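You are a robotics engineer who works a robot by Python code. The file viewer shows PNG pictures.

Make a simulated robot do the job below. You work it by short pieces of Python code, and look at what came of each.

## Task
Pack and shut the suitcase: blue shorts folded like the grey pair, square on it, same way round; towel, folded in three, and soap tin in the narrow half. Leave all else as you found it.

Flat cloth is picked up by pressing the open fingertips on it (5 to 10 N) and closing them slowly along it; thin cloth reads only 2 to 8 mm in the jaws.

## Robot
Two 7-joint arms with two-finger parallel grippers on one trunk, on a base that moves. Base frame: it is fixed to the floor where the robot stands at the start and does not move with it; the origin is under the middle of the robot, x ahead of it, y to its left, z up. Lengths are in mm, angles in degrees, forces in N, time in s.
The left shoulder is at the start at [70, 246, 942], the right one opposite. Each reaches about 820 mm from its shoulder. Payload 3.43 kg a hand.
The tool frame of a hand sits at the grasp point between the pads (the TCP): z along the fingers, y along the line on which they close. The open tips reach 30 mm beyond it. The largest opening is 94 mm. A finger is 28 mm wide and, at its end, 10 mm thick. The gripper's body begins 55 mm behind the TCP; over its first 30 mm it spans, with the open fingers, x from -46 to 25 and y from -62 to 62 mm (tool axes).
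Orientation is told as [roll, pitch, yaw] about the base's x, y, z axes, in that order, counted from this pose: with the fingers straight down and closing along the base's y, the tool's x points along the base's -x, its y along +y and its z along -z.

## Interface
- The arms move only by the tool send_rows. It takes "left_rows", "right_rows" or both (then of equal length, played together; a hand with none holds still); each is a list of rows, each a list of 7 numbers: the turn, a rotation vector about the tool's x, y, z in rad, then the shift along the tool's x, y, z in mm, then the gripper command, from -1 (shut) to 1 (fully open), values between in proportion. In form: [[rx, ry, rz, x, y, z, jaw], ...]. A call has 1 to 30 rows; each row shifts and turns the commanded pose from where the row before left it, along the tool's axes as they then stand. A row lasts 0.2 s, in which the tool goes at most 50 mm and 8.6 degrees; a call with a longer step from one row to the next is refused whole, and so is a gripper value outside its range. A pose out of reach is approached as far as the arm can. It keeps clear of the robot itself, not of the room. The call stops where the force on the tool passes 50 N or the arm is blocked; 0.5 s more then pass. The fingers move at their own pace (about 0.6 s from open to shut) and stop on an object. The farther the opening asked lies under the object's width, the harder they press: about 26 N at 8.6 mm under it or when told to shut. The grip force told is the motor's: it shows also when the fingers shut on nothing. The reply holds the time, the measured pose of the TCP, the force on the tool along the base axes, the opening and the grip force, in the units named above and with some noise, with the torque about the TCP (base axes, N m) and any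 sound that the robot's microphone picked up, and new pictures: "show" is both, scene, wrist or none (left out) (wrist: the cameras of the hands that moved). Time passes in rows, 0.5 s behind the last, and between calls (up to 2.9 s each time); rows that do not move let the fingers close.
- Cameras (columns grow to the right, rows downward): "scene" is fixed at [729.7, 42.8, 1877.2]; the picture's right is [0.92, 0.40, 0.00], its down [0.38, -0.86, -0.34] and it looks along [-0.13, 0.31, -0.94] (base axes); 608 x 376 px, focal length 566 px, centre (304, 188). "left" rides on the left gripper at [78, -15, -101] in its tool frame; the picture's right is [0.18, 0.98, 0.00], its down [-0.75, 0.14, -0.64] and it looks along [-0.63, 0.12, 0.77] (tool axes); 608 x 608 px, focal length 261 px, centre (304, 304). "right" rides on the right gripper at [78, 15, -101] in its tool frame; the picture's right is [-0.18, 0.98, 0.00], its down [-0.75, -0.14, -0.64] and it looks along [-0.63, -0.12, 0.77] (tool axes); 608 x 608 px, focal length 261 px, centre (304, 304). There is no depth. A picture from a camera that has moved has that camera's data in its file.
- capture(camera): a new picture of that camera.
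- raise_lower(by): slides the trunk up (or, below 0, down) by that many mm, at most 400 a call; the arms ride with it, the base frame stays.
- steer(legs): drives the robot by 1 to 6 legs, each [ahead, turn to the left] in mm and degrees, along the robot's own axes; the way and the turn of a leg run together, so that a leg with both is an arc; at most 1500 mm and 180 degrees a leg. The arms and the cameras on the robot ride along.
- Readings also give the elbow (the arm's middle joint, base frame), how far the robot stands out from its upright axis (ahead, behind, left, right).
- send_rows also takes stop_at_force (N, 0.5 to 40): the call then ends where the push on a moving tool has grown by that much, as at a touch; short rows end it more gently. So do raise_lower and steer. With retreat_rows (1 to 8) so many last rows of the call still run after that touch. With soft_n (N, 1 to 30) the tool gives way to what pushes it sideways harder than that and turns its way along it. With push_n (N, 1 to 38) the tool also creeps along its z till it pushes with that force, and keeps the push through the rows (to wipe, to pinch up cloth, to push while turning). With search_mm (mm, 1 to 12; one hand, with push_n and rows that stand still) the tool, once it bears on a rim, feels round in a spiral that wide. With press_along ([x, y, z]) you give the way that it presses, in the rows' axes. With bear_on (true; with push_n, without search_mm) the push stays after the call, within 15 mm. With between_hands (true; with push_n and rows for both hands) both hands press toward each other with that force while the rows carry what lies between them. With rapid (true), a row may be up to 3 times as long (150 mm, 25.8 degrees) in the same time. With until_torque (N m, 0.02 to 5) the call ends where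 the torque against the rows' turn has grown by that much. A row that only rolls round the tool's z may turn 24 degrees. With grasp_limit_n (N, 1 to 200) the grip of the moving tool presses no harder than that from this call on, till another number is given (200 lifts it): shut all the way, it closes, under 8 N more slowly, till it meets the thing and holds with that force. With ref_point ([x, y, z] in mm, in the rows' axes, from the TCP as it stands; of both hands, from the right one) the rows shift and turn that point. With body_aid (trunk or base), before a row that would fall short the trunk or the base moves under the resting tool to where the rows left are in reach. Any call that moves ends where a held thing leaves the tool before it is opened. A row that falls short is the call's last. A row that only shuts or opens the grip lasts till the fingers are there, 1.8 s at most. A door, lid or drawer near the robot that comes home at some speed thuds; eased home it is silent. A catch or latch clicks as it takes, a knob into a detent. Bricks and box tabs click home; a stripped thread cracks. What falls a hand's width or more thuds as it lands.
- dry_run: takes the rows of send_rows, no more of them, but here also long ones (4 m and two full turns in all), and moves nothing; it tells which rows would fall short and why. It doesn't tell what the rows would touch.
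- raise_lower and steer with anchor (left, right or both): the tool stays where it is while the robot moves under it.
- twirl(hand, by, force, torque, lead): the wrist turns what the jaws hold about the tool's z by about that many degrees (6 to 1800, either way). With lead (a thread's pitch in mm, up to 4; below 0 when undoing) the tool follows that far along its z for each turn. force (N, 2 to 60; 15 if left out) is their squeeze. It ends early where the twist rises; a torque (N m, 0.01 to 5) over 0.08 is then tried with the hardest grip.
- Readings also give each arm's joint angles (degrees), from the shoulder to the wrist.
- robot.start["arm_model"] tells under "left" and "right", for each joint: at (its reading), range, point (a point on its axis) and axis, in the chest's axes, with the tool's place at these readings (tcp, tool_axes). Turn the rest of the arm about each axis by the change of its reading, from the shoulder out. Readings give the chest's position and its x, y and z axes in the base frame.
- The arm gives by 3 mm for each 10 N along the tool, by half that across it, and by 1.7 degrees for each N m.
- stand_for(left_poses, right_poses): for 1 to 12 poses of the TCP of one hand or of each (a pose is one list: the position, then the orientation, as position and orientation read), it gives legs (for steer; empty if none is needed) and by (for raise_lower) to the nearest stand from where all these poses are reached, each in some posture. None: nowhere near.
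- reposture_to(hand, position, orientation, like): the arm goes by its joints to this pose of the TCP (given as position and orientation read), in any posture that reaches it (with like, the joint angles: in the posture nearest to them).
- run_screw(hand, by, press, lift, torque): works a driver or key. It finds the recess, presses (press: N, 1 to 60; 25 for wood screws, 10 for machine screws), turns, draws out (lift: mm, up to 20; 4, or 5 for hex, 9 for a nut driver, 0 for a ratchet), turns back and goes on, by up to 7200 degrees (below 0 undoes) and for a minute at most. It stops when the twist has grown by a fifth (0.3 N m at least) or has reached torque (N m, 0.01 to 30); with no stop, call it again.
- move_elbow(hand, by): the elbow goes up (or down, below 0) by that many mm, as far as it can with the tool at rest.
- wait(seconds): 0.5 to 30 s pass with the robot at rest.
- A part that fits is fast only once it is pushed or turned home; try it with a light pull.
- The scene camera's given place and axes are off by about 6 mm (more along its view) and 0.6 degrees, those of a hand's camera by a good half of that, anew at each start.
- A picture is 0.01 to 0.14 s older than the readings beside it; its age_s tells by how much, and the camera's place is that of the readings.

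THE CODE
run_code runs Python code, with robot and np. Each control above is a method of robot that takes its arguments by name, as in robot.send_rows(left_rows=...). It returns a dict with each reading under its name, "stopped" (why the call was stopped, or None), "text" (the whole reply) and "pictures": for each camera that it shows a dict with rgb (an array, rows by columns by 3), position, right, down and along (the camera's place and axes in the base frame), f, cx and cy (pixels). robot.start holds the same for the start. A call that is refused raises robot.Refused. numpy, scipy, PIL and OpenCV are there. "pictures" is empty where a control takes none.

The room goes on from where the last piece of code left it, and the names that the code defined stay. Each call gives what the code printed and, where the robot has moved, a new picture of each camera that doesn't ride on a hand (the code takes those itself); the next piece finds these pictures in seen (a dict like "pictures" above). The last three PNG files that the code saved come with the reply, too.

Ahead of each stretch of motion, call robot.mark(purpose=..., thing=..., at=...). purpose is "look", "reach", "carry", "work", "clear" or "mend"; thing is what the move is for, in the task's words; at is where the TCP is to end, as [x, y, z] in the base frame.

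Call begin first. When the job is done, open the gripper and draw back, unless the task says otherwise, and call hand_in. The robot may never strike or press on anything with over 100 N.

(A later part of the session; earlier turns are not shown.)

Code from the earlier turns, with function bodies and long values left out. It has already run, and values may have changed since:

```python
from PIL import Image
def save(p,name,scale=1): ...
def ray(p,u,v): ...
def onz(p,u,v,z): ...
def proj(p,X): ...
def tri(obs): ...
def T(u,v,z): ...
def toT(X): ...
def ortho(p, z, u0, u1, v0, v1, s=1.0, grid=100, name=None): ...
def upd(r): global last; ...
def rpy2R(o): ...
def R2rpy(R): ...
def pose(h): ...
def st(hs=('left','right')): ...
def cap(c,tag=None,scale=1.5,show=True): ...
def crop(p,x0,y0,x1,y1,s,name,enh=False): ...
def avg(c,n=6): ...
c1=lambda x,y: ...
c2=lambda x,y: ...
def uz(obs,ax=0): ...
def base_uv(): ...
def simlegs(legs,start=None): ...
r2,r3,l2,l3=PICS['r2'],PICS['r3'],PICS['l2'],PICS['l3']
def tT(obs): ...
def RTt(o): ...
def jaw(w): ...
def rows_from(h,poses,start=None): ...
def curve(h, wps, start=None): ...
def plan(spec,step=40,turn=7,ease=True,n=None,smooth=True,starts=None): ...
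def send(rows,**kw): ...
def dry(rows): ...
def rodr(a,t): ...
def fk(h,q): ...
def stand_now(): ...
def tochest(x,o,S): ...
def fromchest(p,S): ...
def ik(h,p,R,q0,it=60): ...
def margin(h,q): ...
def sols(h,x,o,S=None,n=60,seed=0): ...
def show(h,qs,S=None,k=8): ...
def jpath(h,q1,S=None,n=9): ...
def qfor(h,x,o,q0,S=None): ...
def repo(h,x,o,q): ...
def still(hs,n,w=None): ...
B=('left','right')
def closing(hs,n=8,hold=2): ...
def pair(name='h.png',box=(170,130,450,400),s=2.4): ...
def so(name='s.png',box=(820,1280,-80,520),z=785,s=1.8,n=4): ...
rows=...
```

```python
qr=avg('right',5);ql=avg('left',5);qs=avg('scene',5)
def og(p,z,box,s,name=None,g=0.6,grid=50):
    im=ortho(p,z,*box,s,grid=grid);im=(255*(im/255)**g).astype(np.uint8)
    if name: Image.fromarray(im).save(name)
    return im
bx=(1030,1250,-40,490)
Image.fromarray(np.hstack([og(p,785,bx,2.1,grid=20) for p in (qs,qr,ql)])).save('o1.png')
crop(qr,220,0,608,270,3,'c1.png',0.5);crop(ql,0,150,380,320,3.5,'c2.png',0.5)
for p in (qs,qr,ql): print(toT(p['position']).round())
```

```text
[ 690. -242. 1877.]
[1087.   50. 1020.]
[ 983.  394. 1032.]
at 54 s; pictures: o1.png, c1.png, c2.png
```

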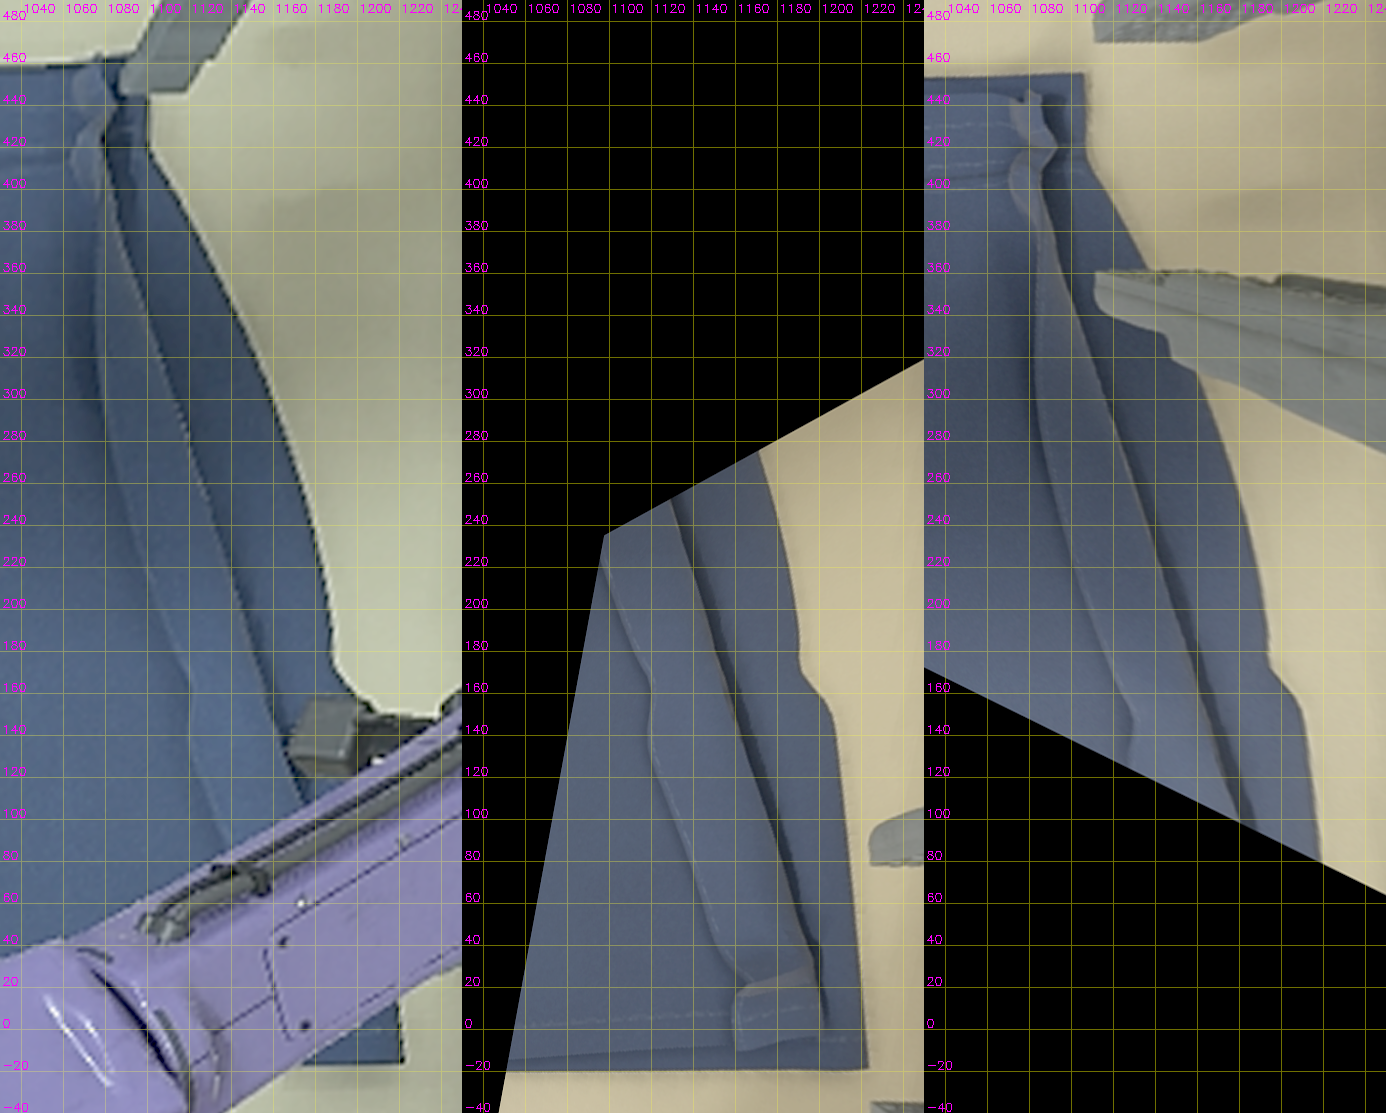

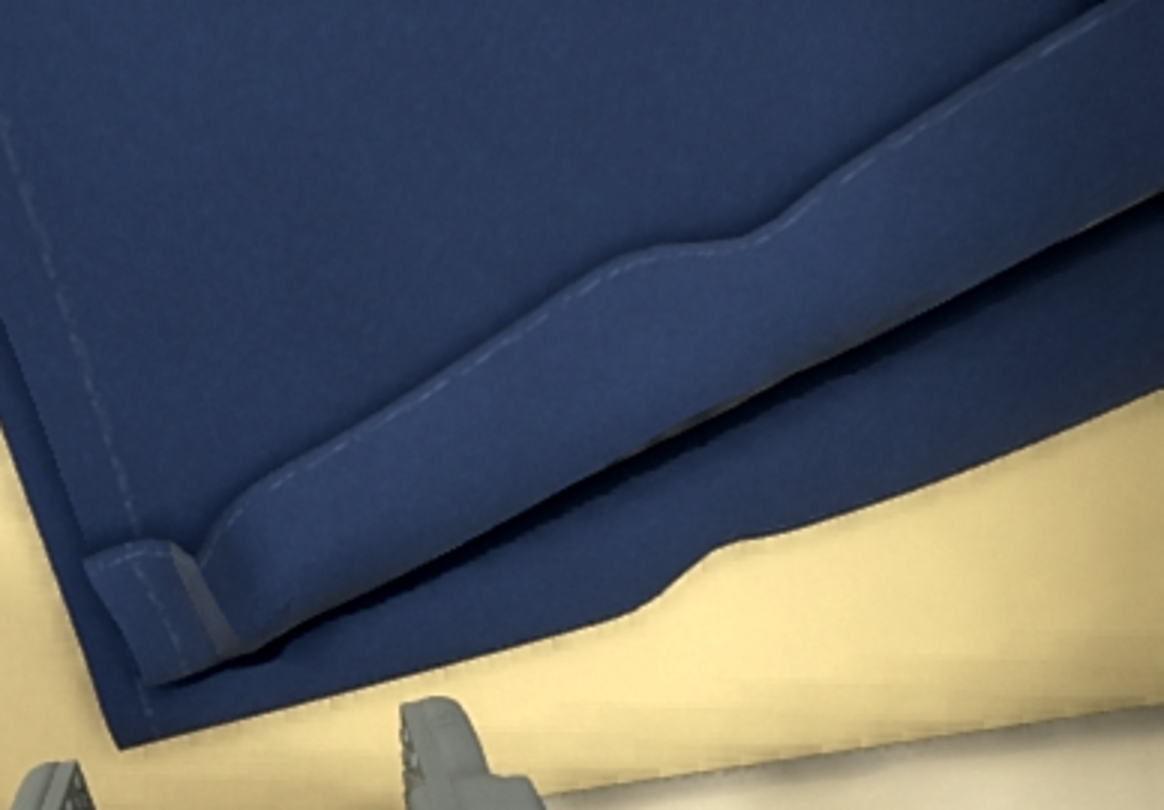

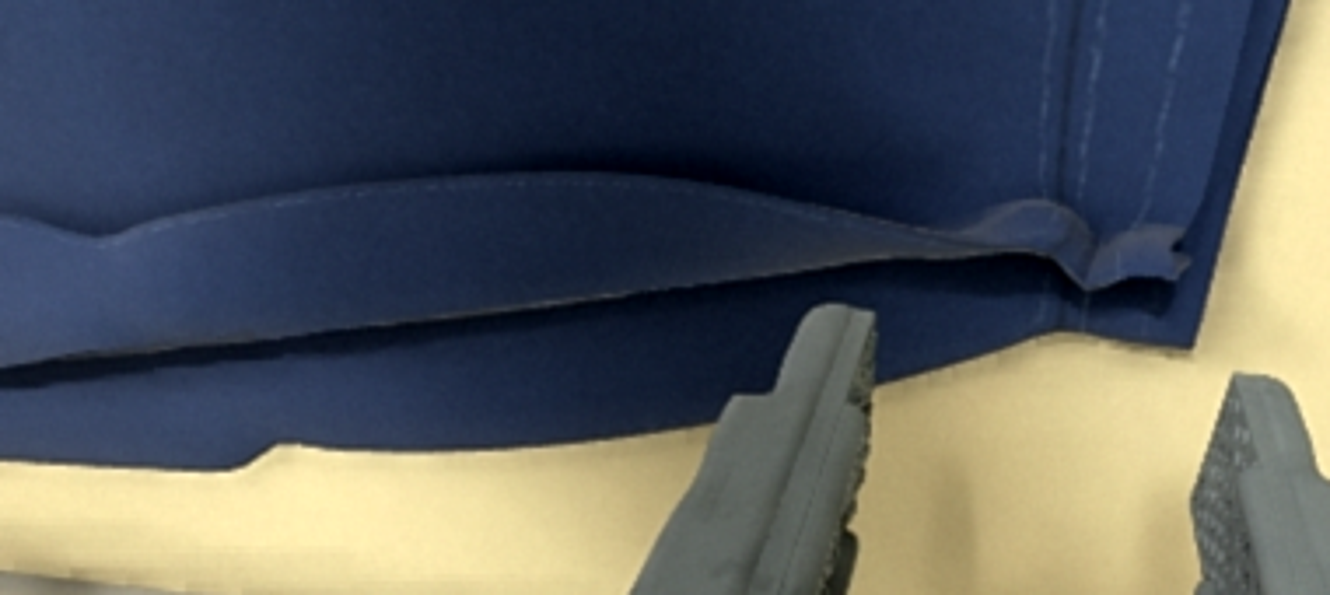

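```python
print(tT([(qr,220+755/3-.5,238/3-.5,1),(ql,30-.5,217.7-.5,1)]))
crop(r2,0,180,200,420,4,'c1.png',0.5)
save(ql,'b.png',1.3);crop(qs,60,0,360,330,3.2,'c2.png',0.5)
for x,y in [(112,428),(160,420),(118,440),(165,432)]: print([toT(onz(r2,x/1.5,y/1.5,z)).round().tolist() for z in (0,80)])
```

```text
([1120.8, 160.0, 795.4], [np.float64(3.1), np.float64(2.0)])
[[1278.0, -1872.0, 0.0], [1237.0, -1777.0, 80.0]]
[[1279.0, -1663.0, 0.0], [1238.0, -1581.0, 80.0]]
[[1334.0, -1892.0, 0.0], [1290.0, -1796.0, 80.0]]
[[1334.0, -1681.0, 0.0], [1290.0, -1598.0, 80.0]]
at 54 s; pictures: c1.png, b.png, c2.png
```

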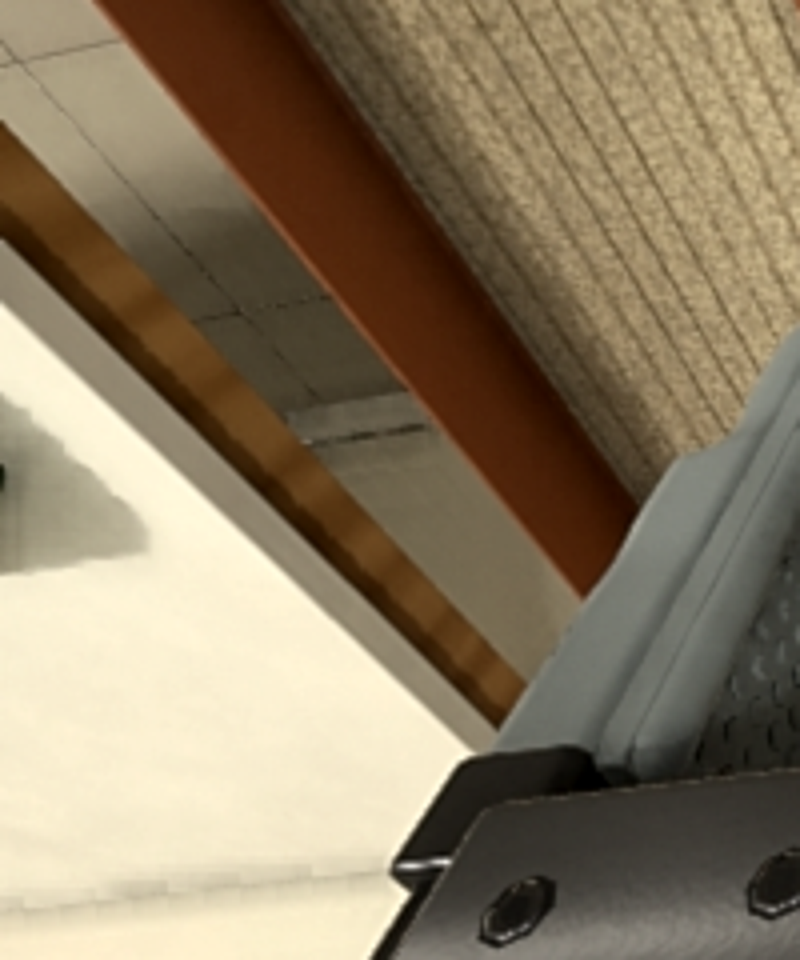

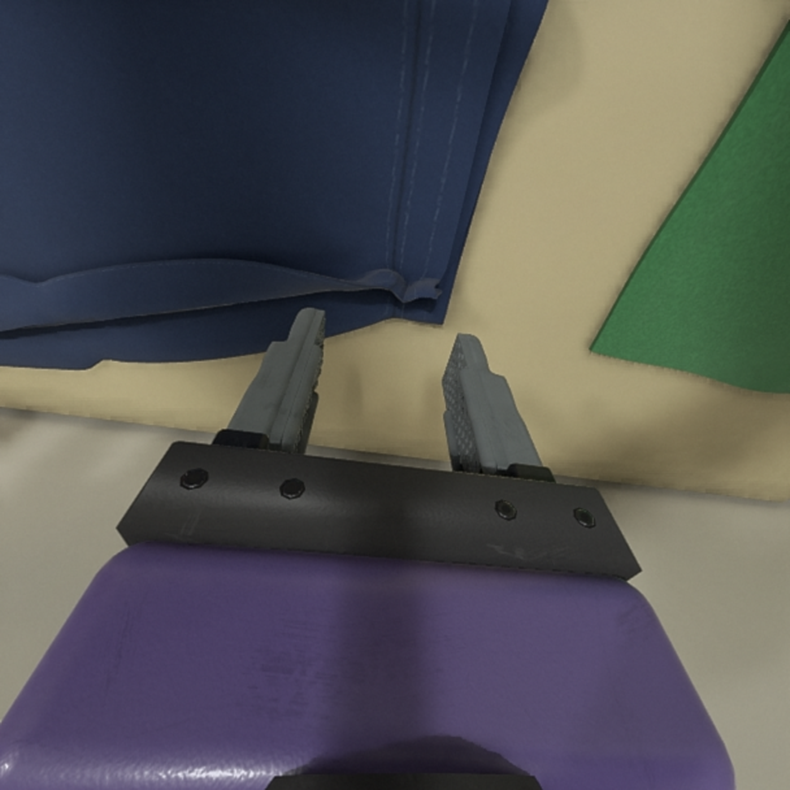

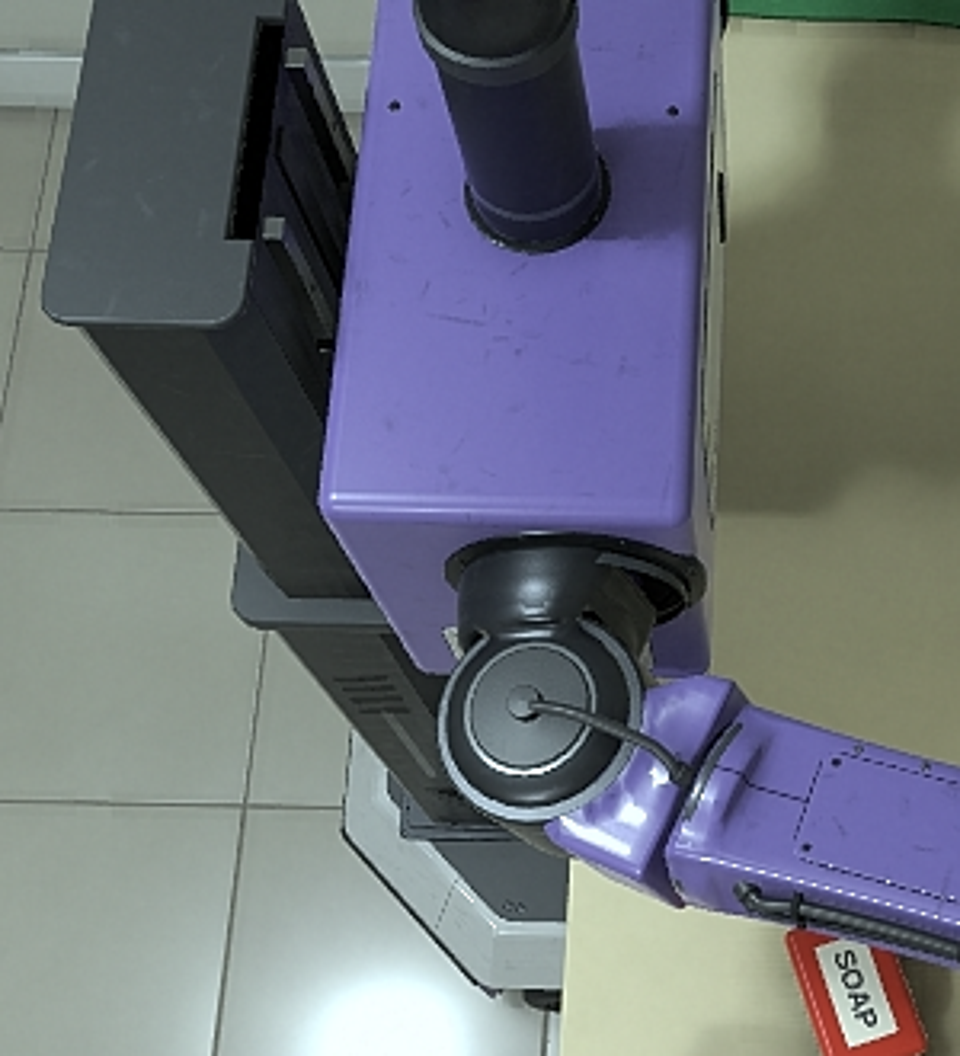

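```python
robot.mark(purpose='mend',thing='blue shorts, stroke the turned-back rim out',at=T(1192,121,818).tolist())
rows=plan({'right':[((1112,92,865),(0,0,16),94),((1105,96,822),(0,0,16),94)],'left':[((1045,318,870),(0,0,12),94),((1043,308,822),(0,0,12),94)]},step=30)
dry(rows);send(rows)
send(still(B,4),push_n=3);st()
pair(box=(100,60,520,380),s=1.7);
```

```text
7 rows: every row is in reach
left joints allow a turn about the tool's z of: [280.0, -130.0]
right joints allow a turn about the tool's z of: [160.0, -240.0]
left joints allow a turn about the tool's z of: [280.0, -130.0]
right joints allow a turn about the tool's z of: [160.0, -240.0]
t 57.1 stopped None | base uv [515. 228.] hdg -0.3 chest z 1061.6
  left [1042.9  308.3  817.5] rpyT [ 0.3  0.1 11.9] F [-0.1 -0.1  0.5] w 93.6 g 0.1 elb [ 856.  553. 1139.] q [110, 22, 56, 89, -48, -77, 92]
  right [1105.3   95.9  817.1] rpyT [-0.1  0.3 15.9] F [0.5 0.6 0.1] w 93.9 g 0.1 elb [ 858. -121. 1070.] q [93, 25, 76, 73, -55, -94, 59]
at 57 s; pictures: scene, h.png
```

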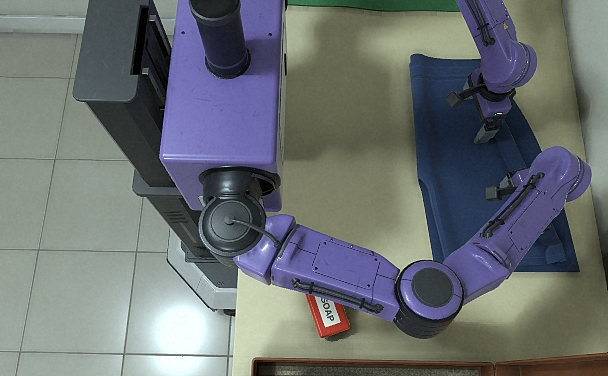

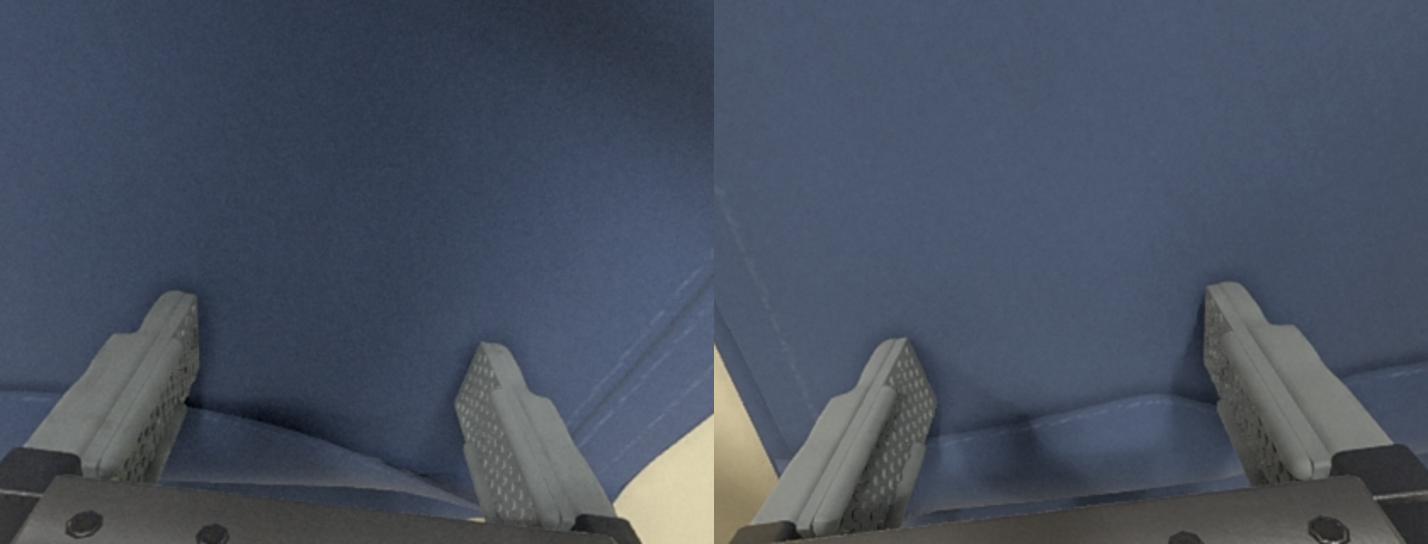

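```python
rows=plan({'right':[((1112,98,816.2),(0,0,16),94),((1150,109,816.4),(0,-1,16),94)],'left':[((1050,309.5,816.3),(0,0,12),94),((1090,318,816.3),(0,0,12),94)]},step=8)
send(rows);st()
pair(box=(100,60,520,380),s=1.7);so();
```

```text
left joints allow a turn about the tool's z of: [270.0, -130.0]
right joints allow a turn about the tool's z of: [160.0, -230.0]
t 59.1 stopped None | base uv [515. 228.] hdg -0.3 chest z 1061.6
  left [1089.6  318.4  816.6] rpyT [-0.2  0.2 11.9] F [-0.6  0.1  0.2] w 93.6 g 0.1 elb [ 864.  538. 1124.] q [106, 19, 56, 76, -44, -80, 83]
  right [1149.7  109.   816.9] rpyT [ 0.1 -0.9 16.3] F [-0.7 -0.5  0.4] w 93.9 g 0.2 elb [ 871.  -75. 1062.] q [92, 16, 76, 56, -53, -94, 51]
at 59 s; pictures: scene, h.png, s.png
```

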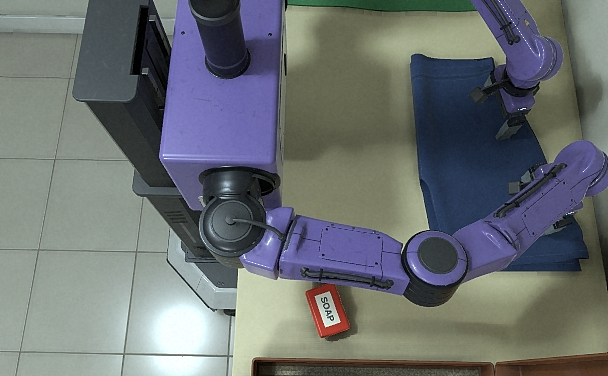

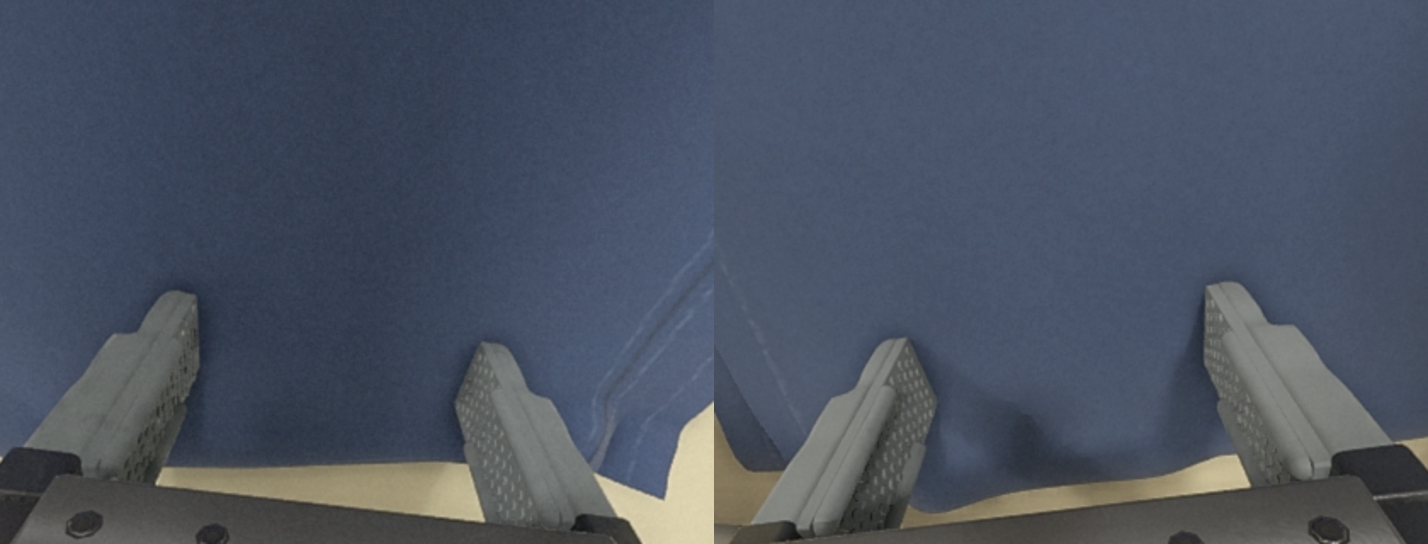

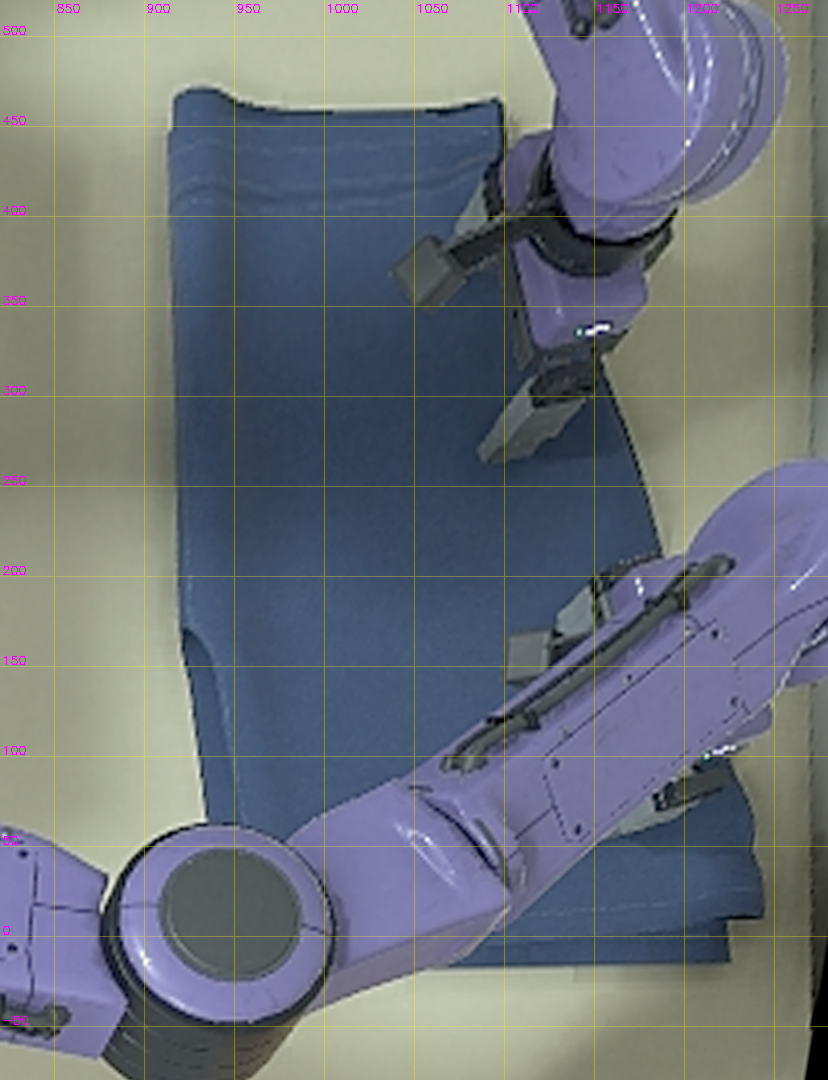

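```python
robot.mark(purpose='reach',thing='blue shorts, cross-fold line',at=T(1160,184,815).tolist())
rows=plan({'right':[((1148,111,845),(0,-2,14),94),((1140,135,915),(0,-6,0),80)],'left':[((1085,318,845),(0,0,12),94),((985,300,925),(0,0,0),80)]},step=35)
dry(rows);send(rows);st()
qr=avg('right',4);ql=avg('left',4);qs=so()
bx=(880,1270,-50,490)
Image.fromarray(np.hstack([og(p,785,bx,1.8,grid=50) for p in (qr,ql)])).save('o1.png');save(qr,'a.png',1.3)
```

```text
6 rows: every row is in reach
left joints allow a turn about the tool's z of: [310.0, -140.0]
right joints allow a turn about the tool's z of: [140.0, -260.0]
t 61.2 stopped None | base uv [515. 228.] hdg -0.3 chest z 1061.0
  left [984.6 299.5 924. ] rpyT [ 0.4 -0.1  0.1] F [ 0.2 -0.1 -0.3] w 81.5 g 0.0 elb [ 821.  581. 1195.] q [123, 28, 62, 103, -38, -88, 91]
  right [1140.   134.5  914.5] rpyT [-0.  -6.2 -0. ] F [ 0.3 -0.7  0. ] w 79.0 g 0.0 elb [ 864.  -83. 1117.] q [103, 17, 76, 65, -49, -98, 76]
at 61 s; pictures: scene, s.png, o1.png, a.png
```

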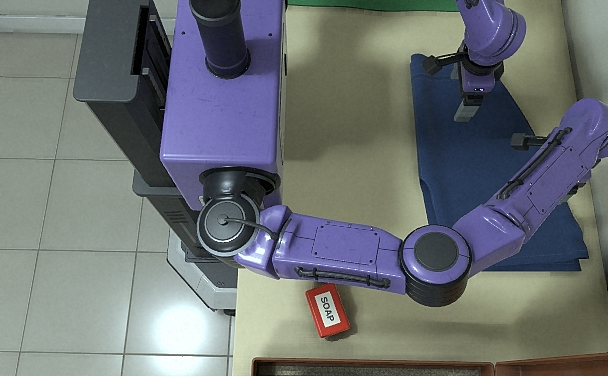

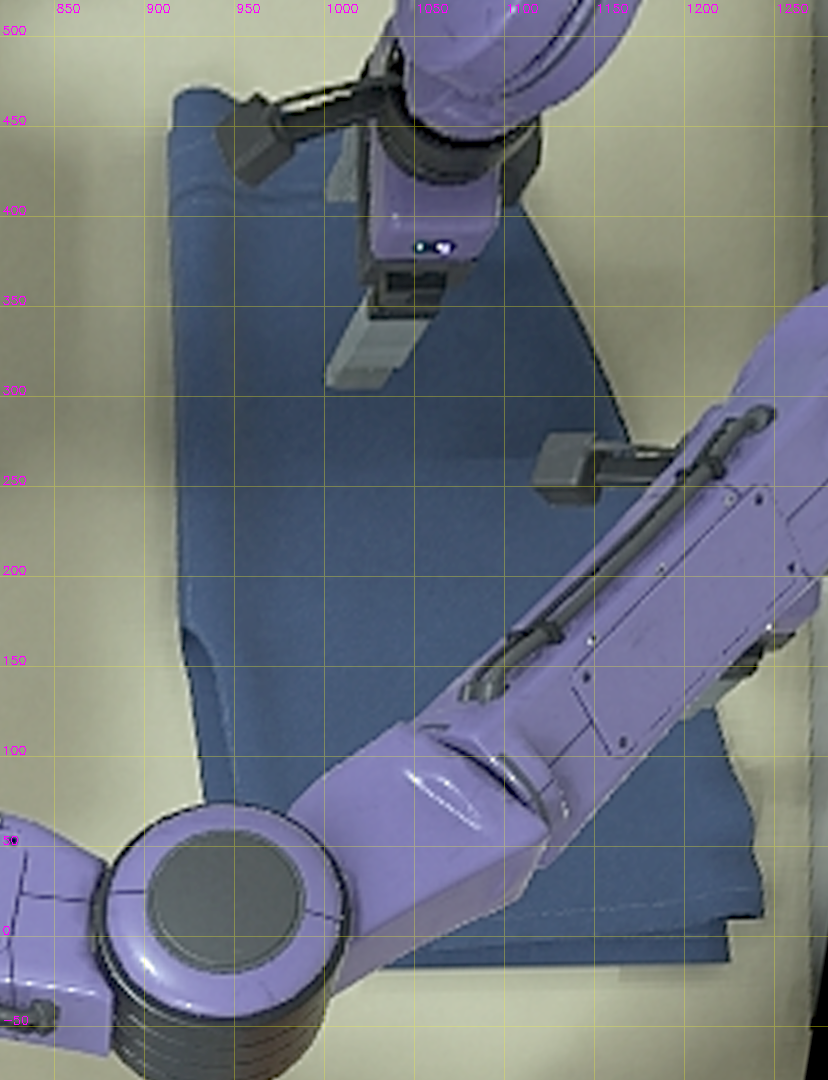

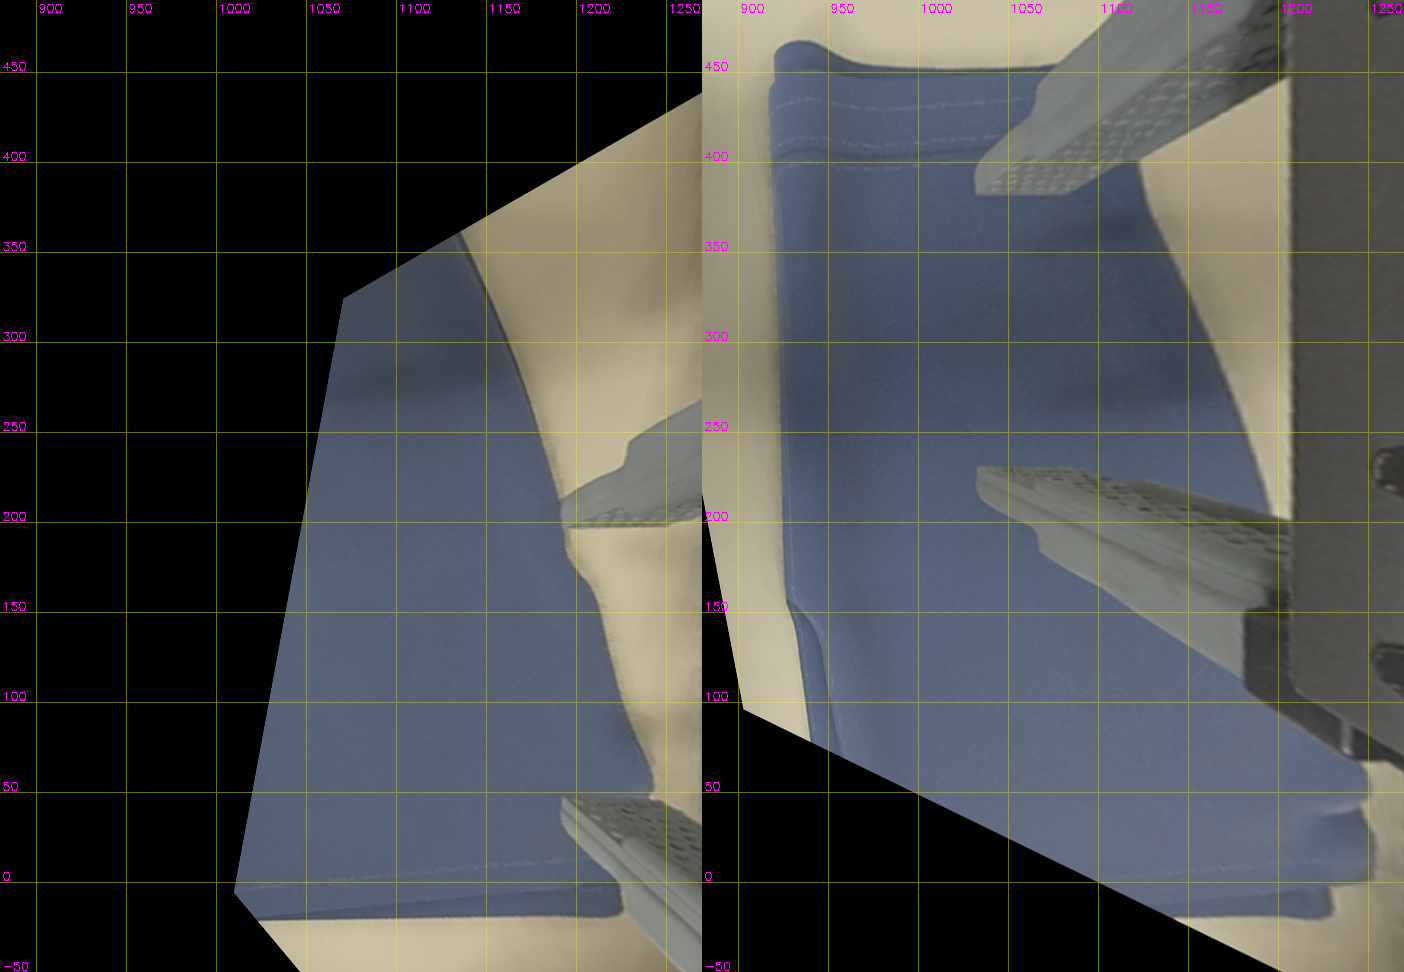

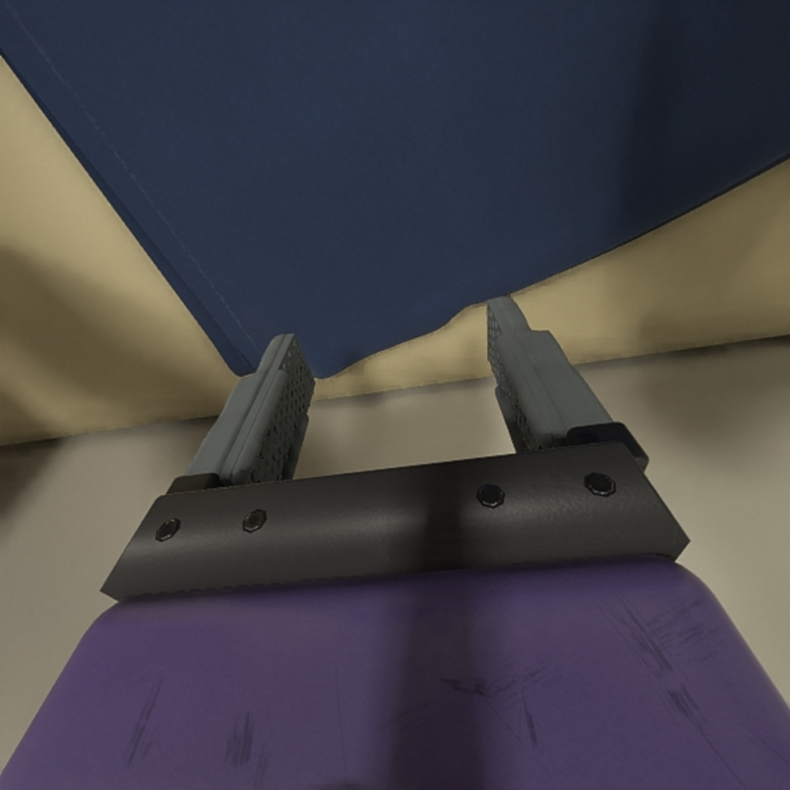

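```python
rows=plan({'right':[((1156,180,860),(0,-3,0),58),((1158,182,820),(0,-3,0),58)],'left':[((958,192,870),(0,0,0),58),((957,182,820),(0,0,0),58)]},step=35)
r=dry(rows)
if 'short' not in r['text']:
    send(rows);send(still(B,5),push_n=8);st();pair(box=(100,60,520,380),s=1.7)
```

```text
6 rows: every row is in reach
left joints allow a turn about the tool's z of: [310.0, -100.0]
right joints allow a turn about the tool's z of: [110.0, -240.0]
left joints allow a turn about the tool's z of: [290.0, -100.0]
right joints allow a turn about the tool's z of: [110.0, -240.0]
t 64.6 stopped None | base uv [515. 228.] hdg -0.3 chest z 1061.0
  left [956.9 181.3 813.8] rpyT [-0.1 -0.5  0.2] F [0.7 1.2 7.1] w 58.6 g 0.1 elb [ 864.  470. 1150.] q [111, 5, 60, 94, -49, -73, 98]
  right [1157.9  182.3  814.6] rpyT [-0.  -3.2 -0.1] F [ 1.2 -0.3  8.3] w 58.0 g 0.1 elb [ 876.   -6. 1058.] q [91, 2, 73, 43, -52, -92, 67]
at 65 s; pictures: scene, h.png
```

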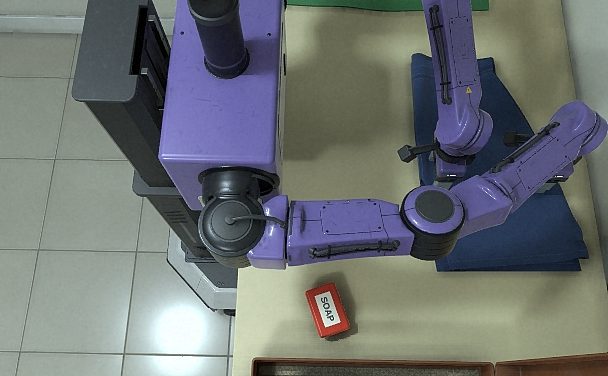

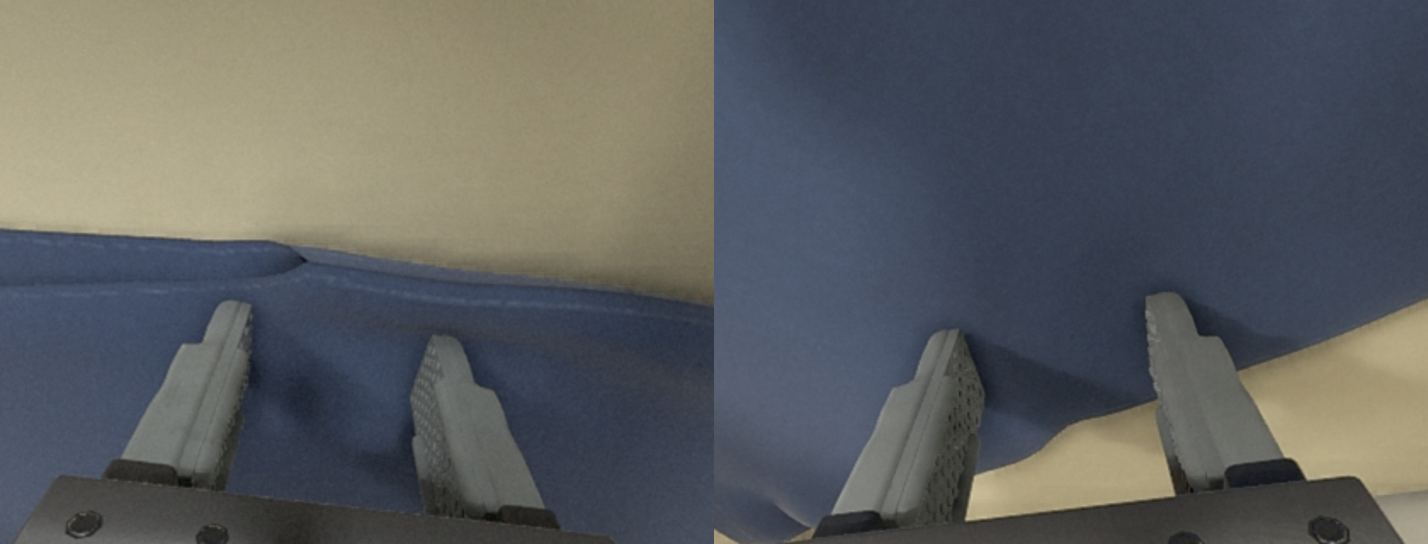

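```python
robot.mark(purpose='work',thing='blue shorts, pinch the cross fold',at=T(1158,182,814).tolist())
send(closing(B,8,1),push_n=8);st();pair(box=(100,60,520,380),s=1.7);so();
```

```text
left joints allow a turn about the tool's z of: [290.0, -100.0]
right joints allow a turn about the tool's z of: [110.0, -240.0]
t 67.5 stopped None | base uv [515. 228.] hdg -0.3 chest z 1060.9
  left [956.8 180.3 815.5] rpyT [-0.7 -0.4  0.2] F [ 1.4 -0.4  8.3] w 11.2 g 26.0 elb [ 865.  471. 1151.] q [111, 5, 60, 94, -48, -72, 98]
  right [1157.6  182.6  815.7] rpyT [ 0.1 -3.2 -0.2] F [-1.2 -0.5  9.5] w 8.7 g 22.8 elb [ 875.   -4. 1059.] q [91, 2, 73, 43, -51, -92, 67]
at 67 s; pictures: scene, h.png, s.png
```

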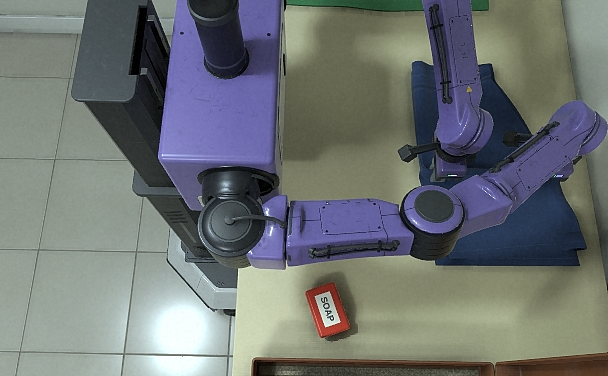

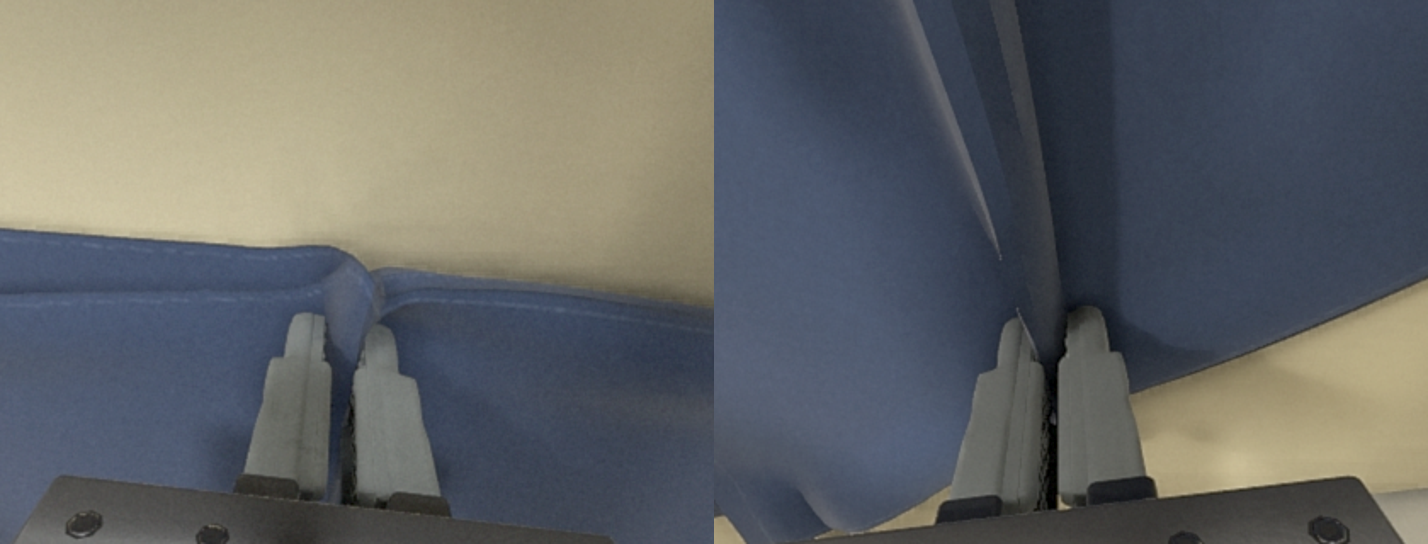

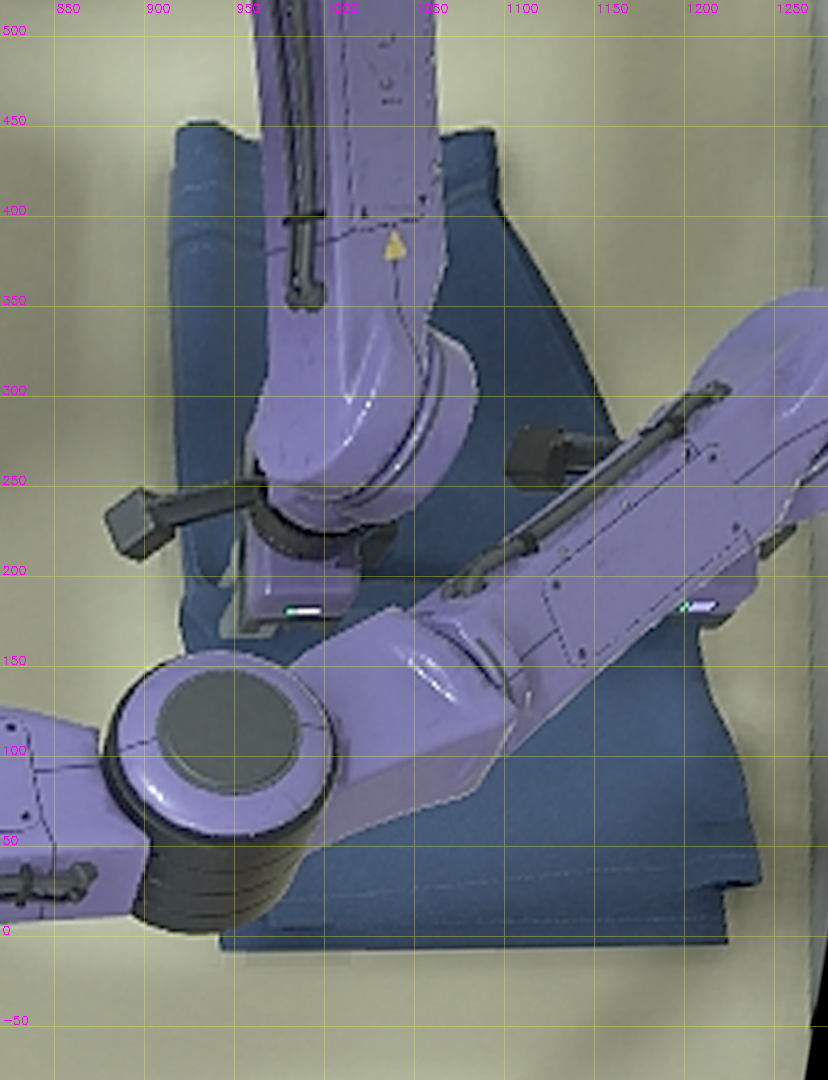

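```python
robot.mark(purpose='carry',thing='blue shorts onto the grey pair',at=T(672,-465,840).tolist())
rows=plan({'right':[((1157,182,835),None,0),((1152,182,915),None,0)],'left':[((957,181,835),None,0),((953,181,915),None,0)]},step=15)
r=dry(rows);send(rows);st();pair(box=(40,20,580,380),s=1.3);so();
```

```text
8 rows: every row is in reach
left joints allow a turn about the tool's z of: [320.0, -110.0]
right joints allow a turn about the tool's z of: [120.0, -250.0]
t 69.6 stopped None | base uv [515. 228.] hdg -0.3 chest z 1061.5
  left [954.4 181.1 910.4] rpyT [-0.4 -0.1  0.2] F [ 0.3  0.3 -1. ] w 9.9 g 22.0 elb [ 843.  483. 1200.] q [121, 8, 65, 95, -35, -83, 98]
  right [1153.   182.2  909.5] rpyT [ 0.  -3.1 -0.1] F [-0.4  0.1 -0.8] w 8.7 g 22.2 elb [ 872.  -17. 1107.] q [100, 4, 76, 48, -44, -102, 74]
at 70 s; pictures: scene, h.png, s.png
```

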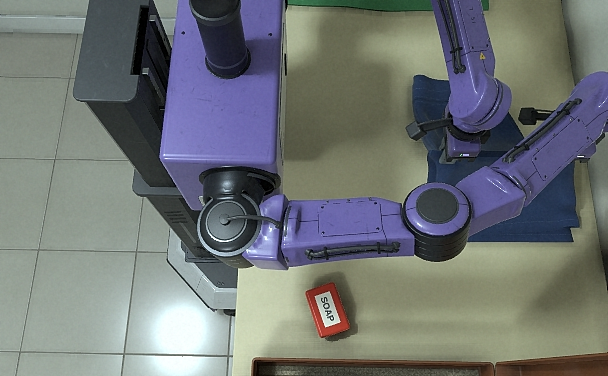

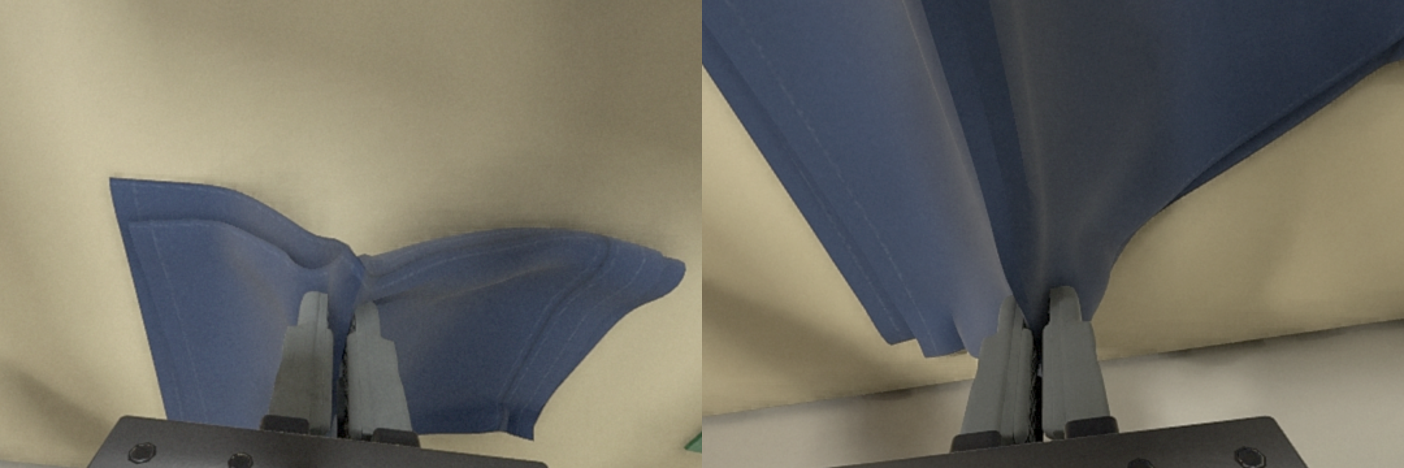

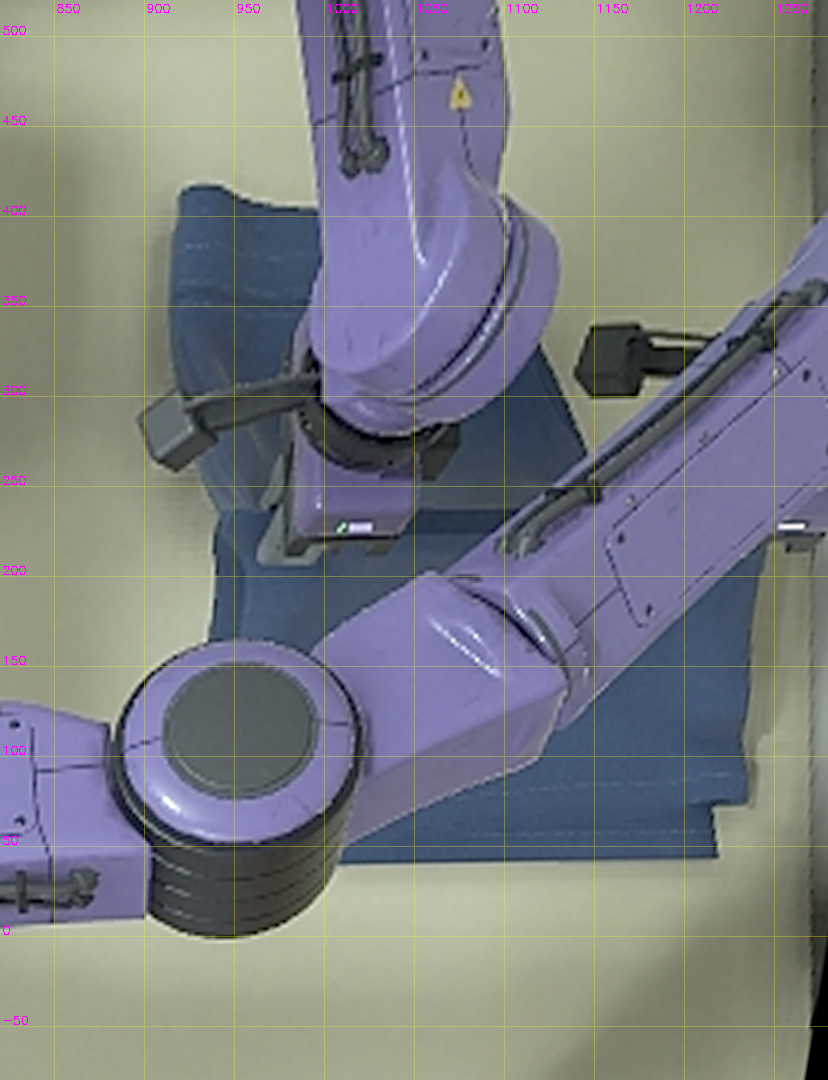

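```python
upd(robot.raise_lower(by=165));st()
def pairwp(c,yaw,half,pitchR=0,roll=0):
    a=np.radians(yaw);d=np.array([np.cos(a),np.sin(a),0])*half
    return (tuple(np.array(c)-d),(roll,0,yaw),0),(tuple(np.array(c)+d),(roll,pitchR,yaw),0)
W=[pairwp((1046,184,1112),-4,99.5,-3),pairwp((1035,192,1145),-20,99.5,-2),pairwp((1020,205,1165),-45,99.5,-1),pairwp((1005,218,1170),-68,99.5),pairwp((995,228,1170),-90,99.5)]
rows=plan({'left':[w[0] for w in W],'right':[w[1] for w in W]},step=22,turn=5)
r=dry(rows)
if 'short' not in r['text']:
    send(rows);st();pair(box=(40,20,580,380),s=1.3);save(cap('scene',show=False),'s.png',2)
```

```text
t 72.1 stopped None | base uv [515. 228.] hdg -0.3 chest z 1226.7
  left [ 954.3  181.  1073.8] rpyT [-0.3 -0.1  0.1] F [ 0.3  0.2 -1.5] w 9.9 g 21.6 elb [ 844.  483. 1363.] q [120, 8, 65, 95, -36, -83, 99]
  right [1153.1  182.  1073.3] rpyT [ 0.1 -3.1 -0.1] F [-0.3 -0.2 -1.2] w 8.7 g 21.9 elb [ 872.  -17. 1271.] q [100, 4, 76, 48, -44, -102, 73]
21 rows: every row is in reach
left joints allow a turn about the tool's z of: [220.0, -230.0]
right joints allow a turn about the tool's z of: [50.0, -360.0]
t 77.3 stopped None | base uv [515. 228.] hdg -0.3 chest z 1226.4
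  left [ 995.   327.4 1171.1] rpyT [  0.1  -0.2 -90. ] F [-0.6 -0.1 -1.4] w 7.8 g 16.1 elb [ 824.  613. 1318.] q [112, 36, 86, 99, -32, -118, 14]
  right [ 994.9  128.1 1171.8] rpyT [  0.2  -0.1 -89.7] F [ 0.2  0.4 -2.3] w 7.1 g 18.8 elb [ 763. -102. 1443.] q [145, 20, 46, 98, -15, -86, 163]
at 78 s; pictures: scene, h.png, s.png
```

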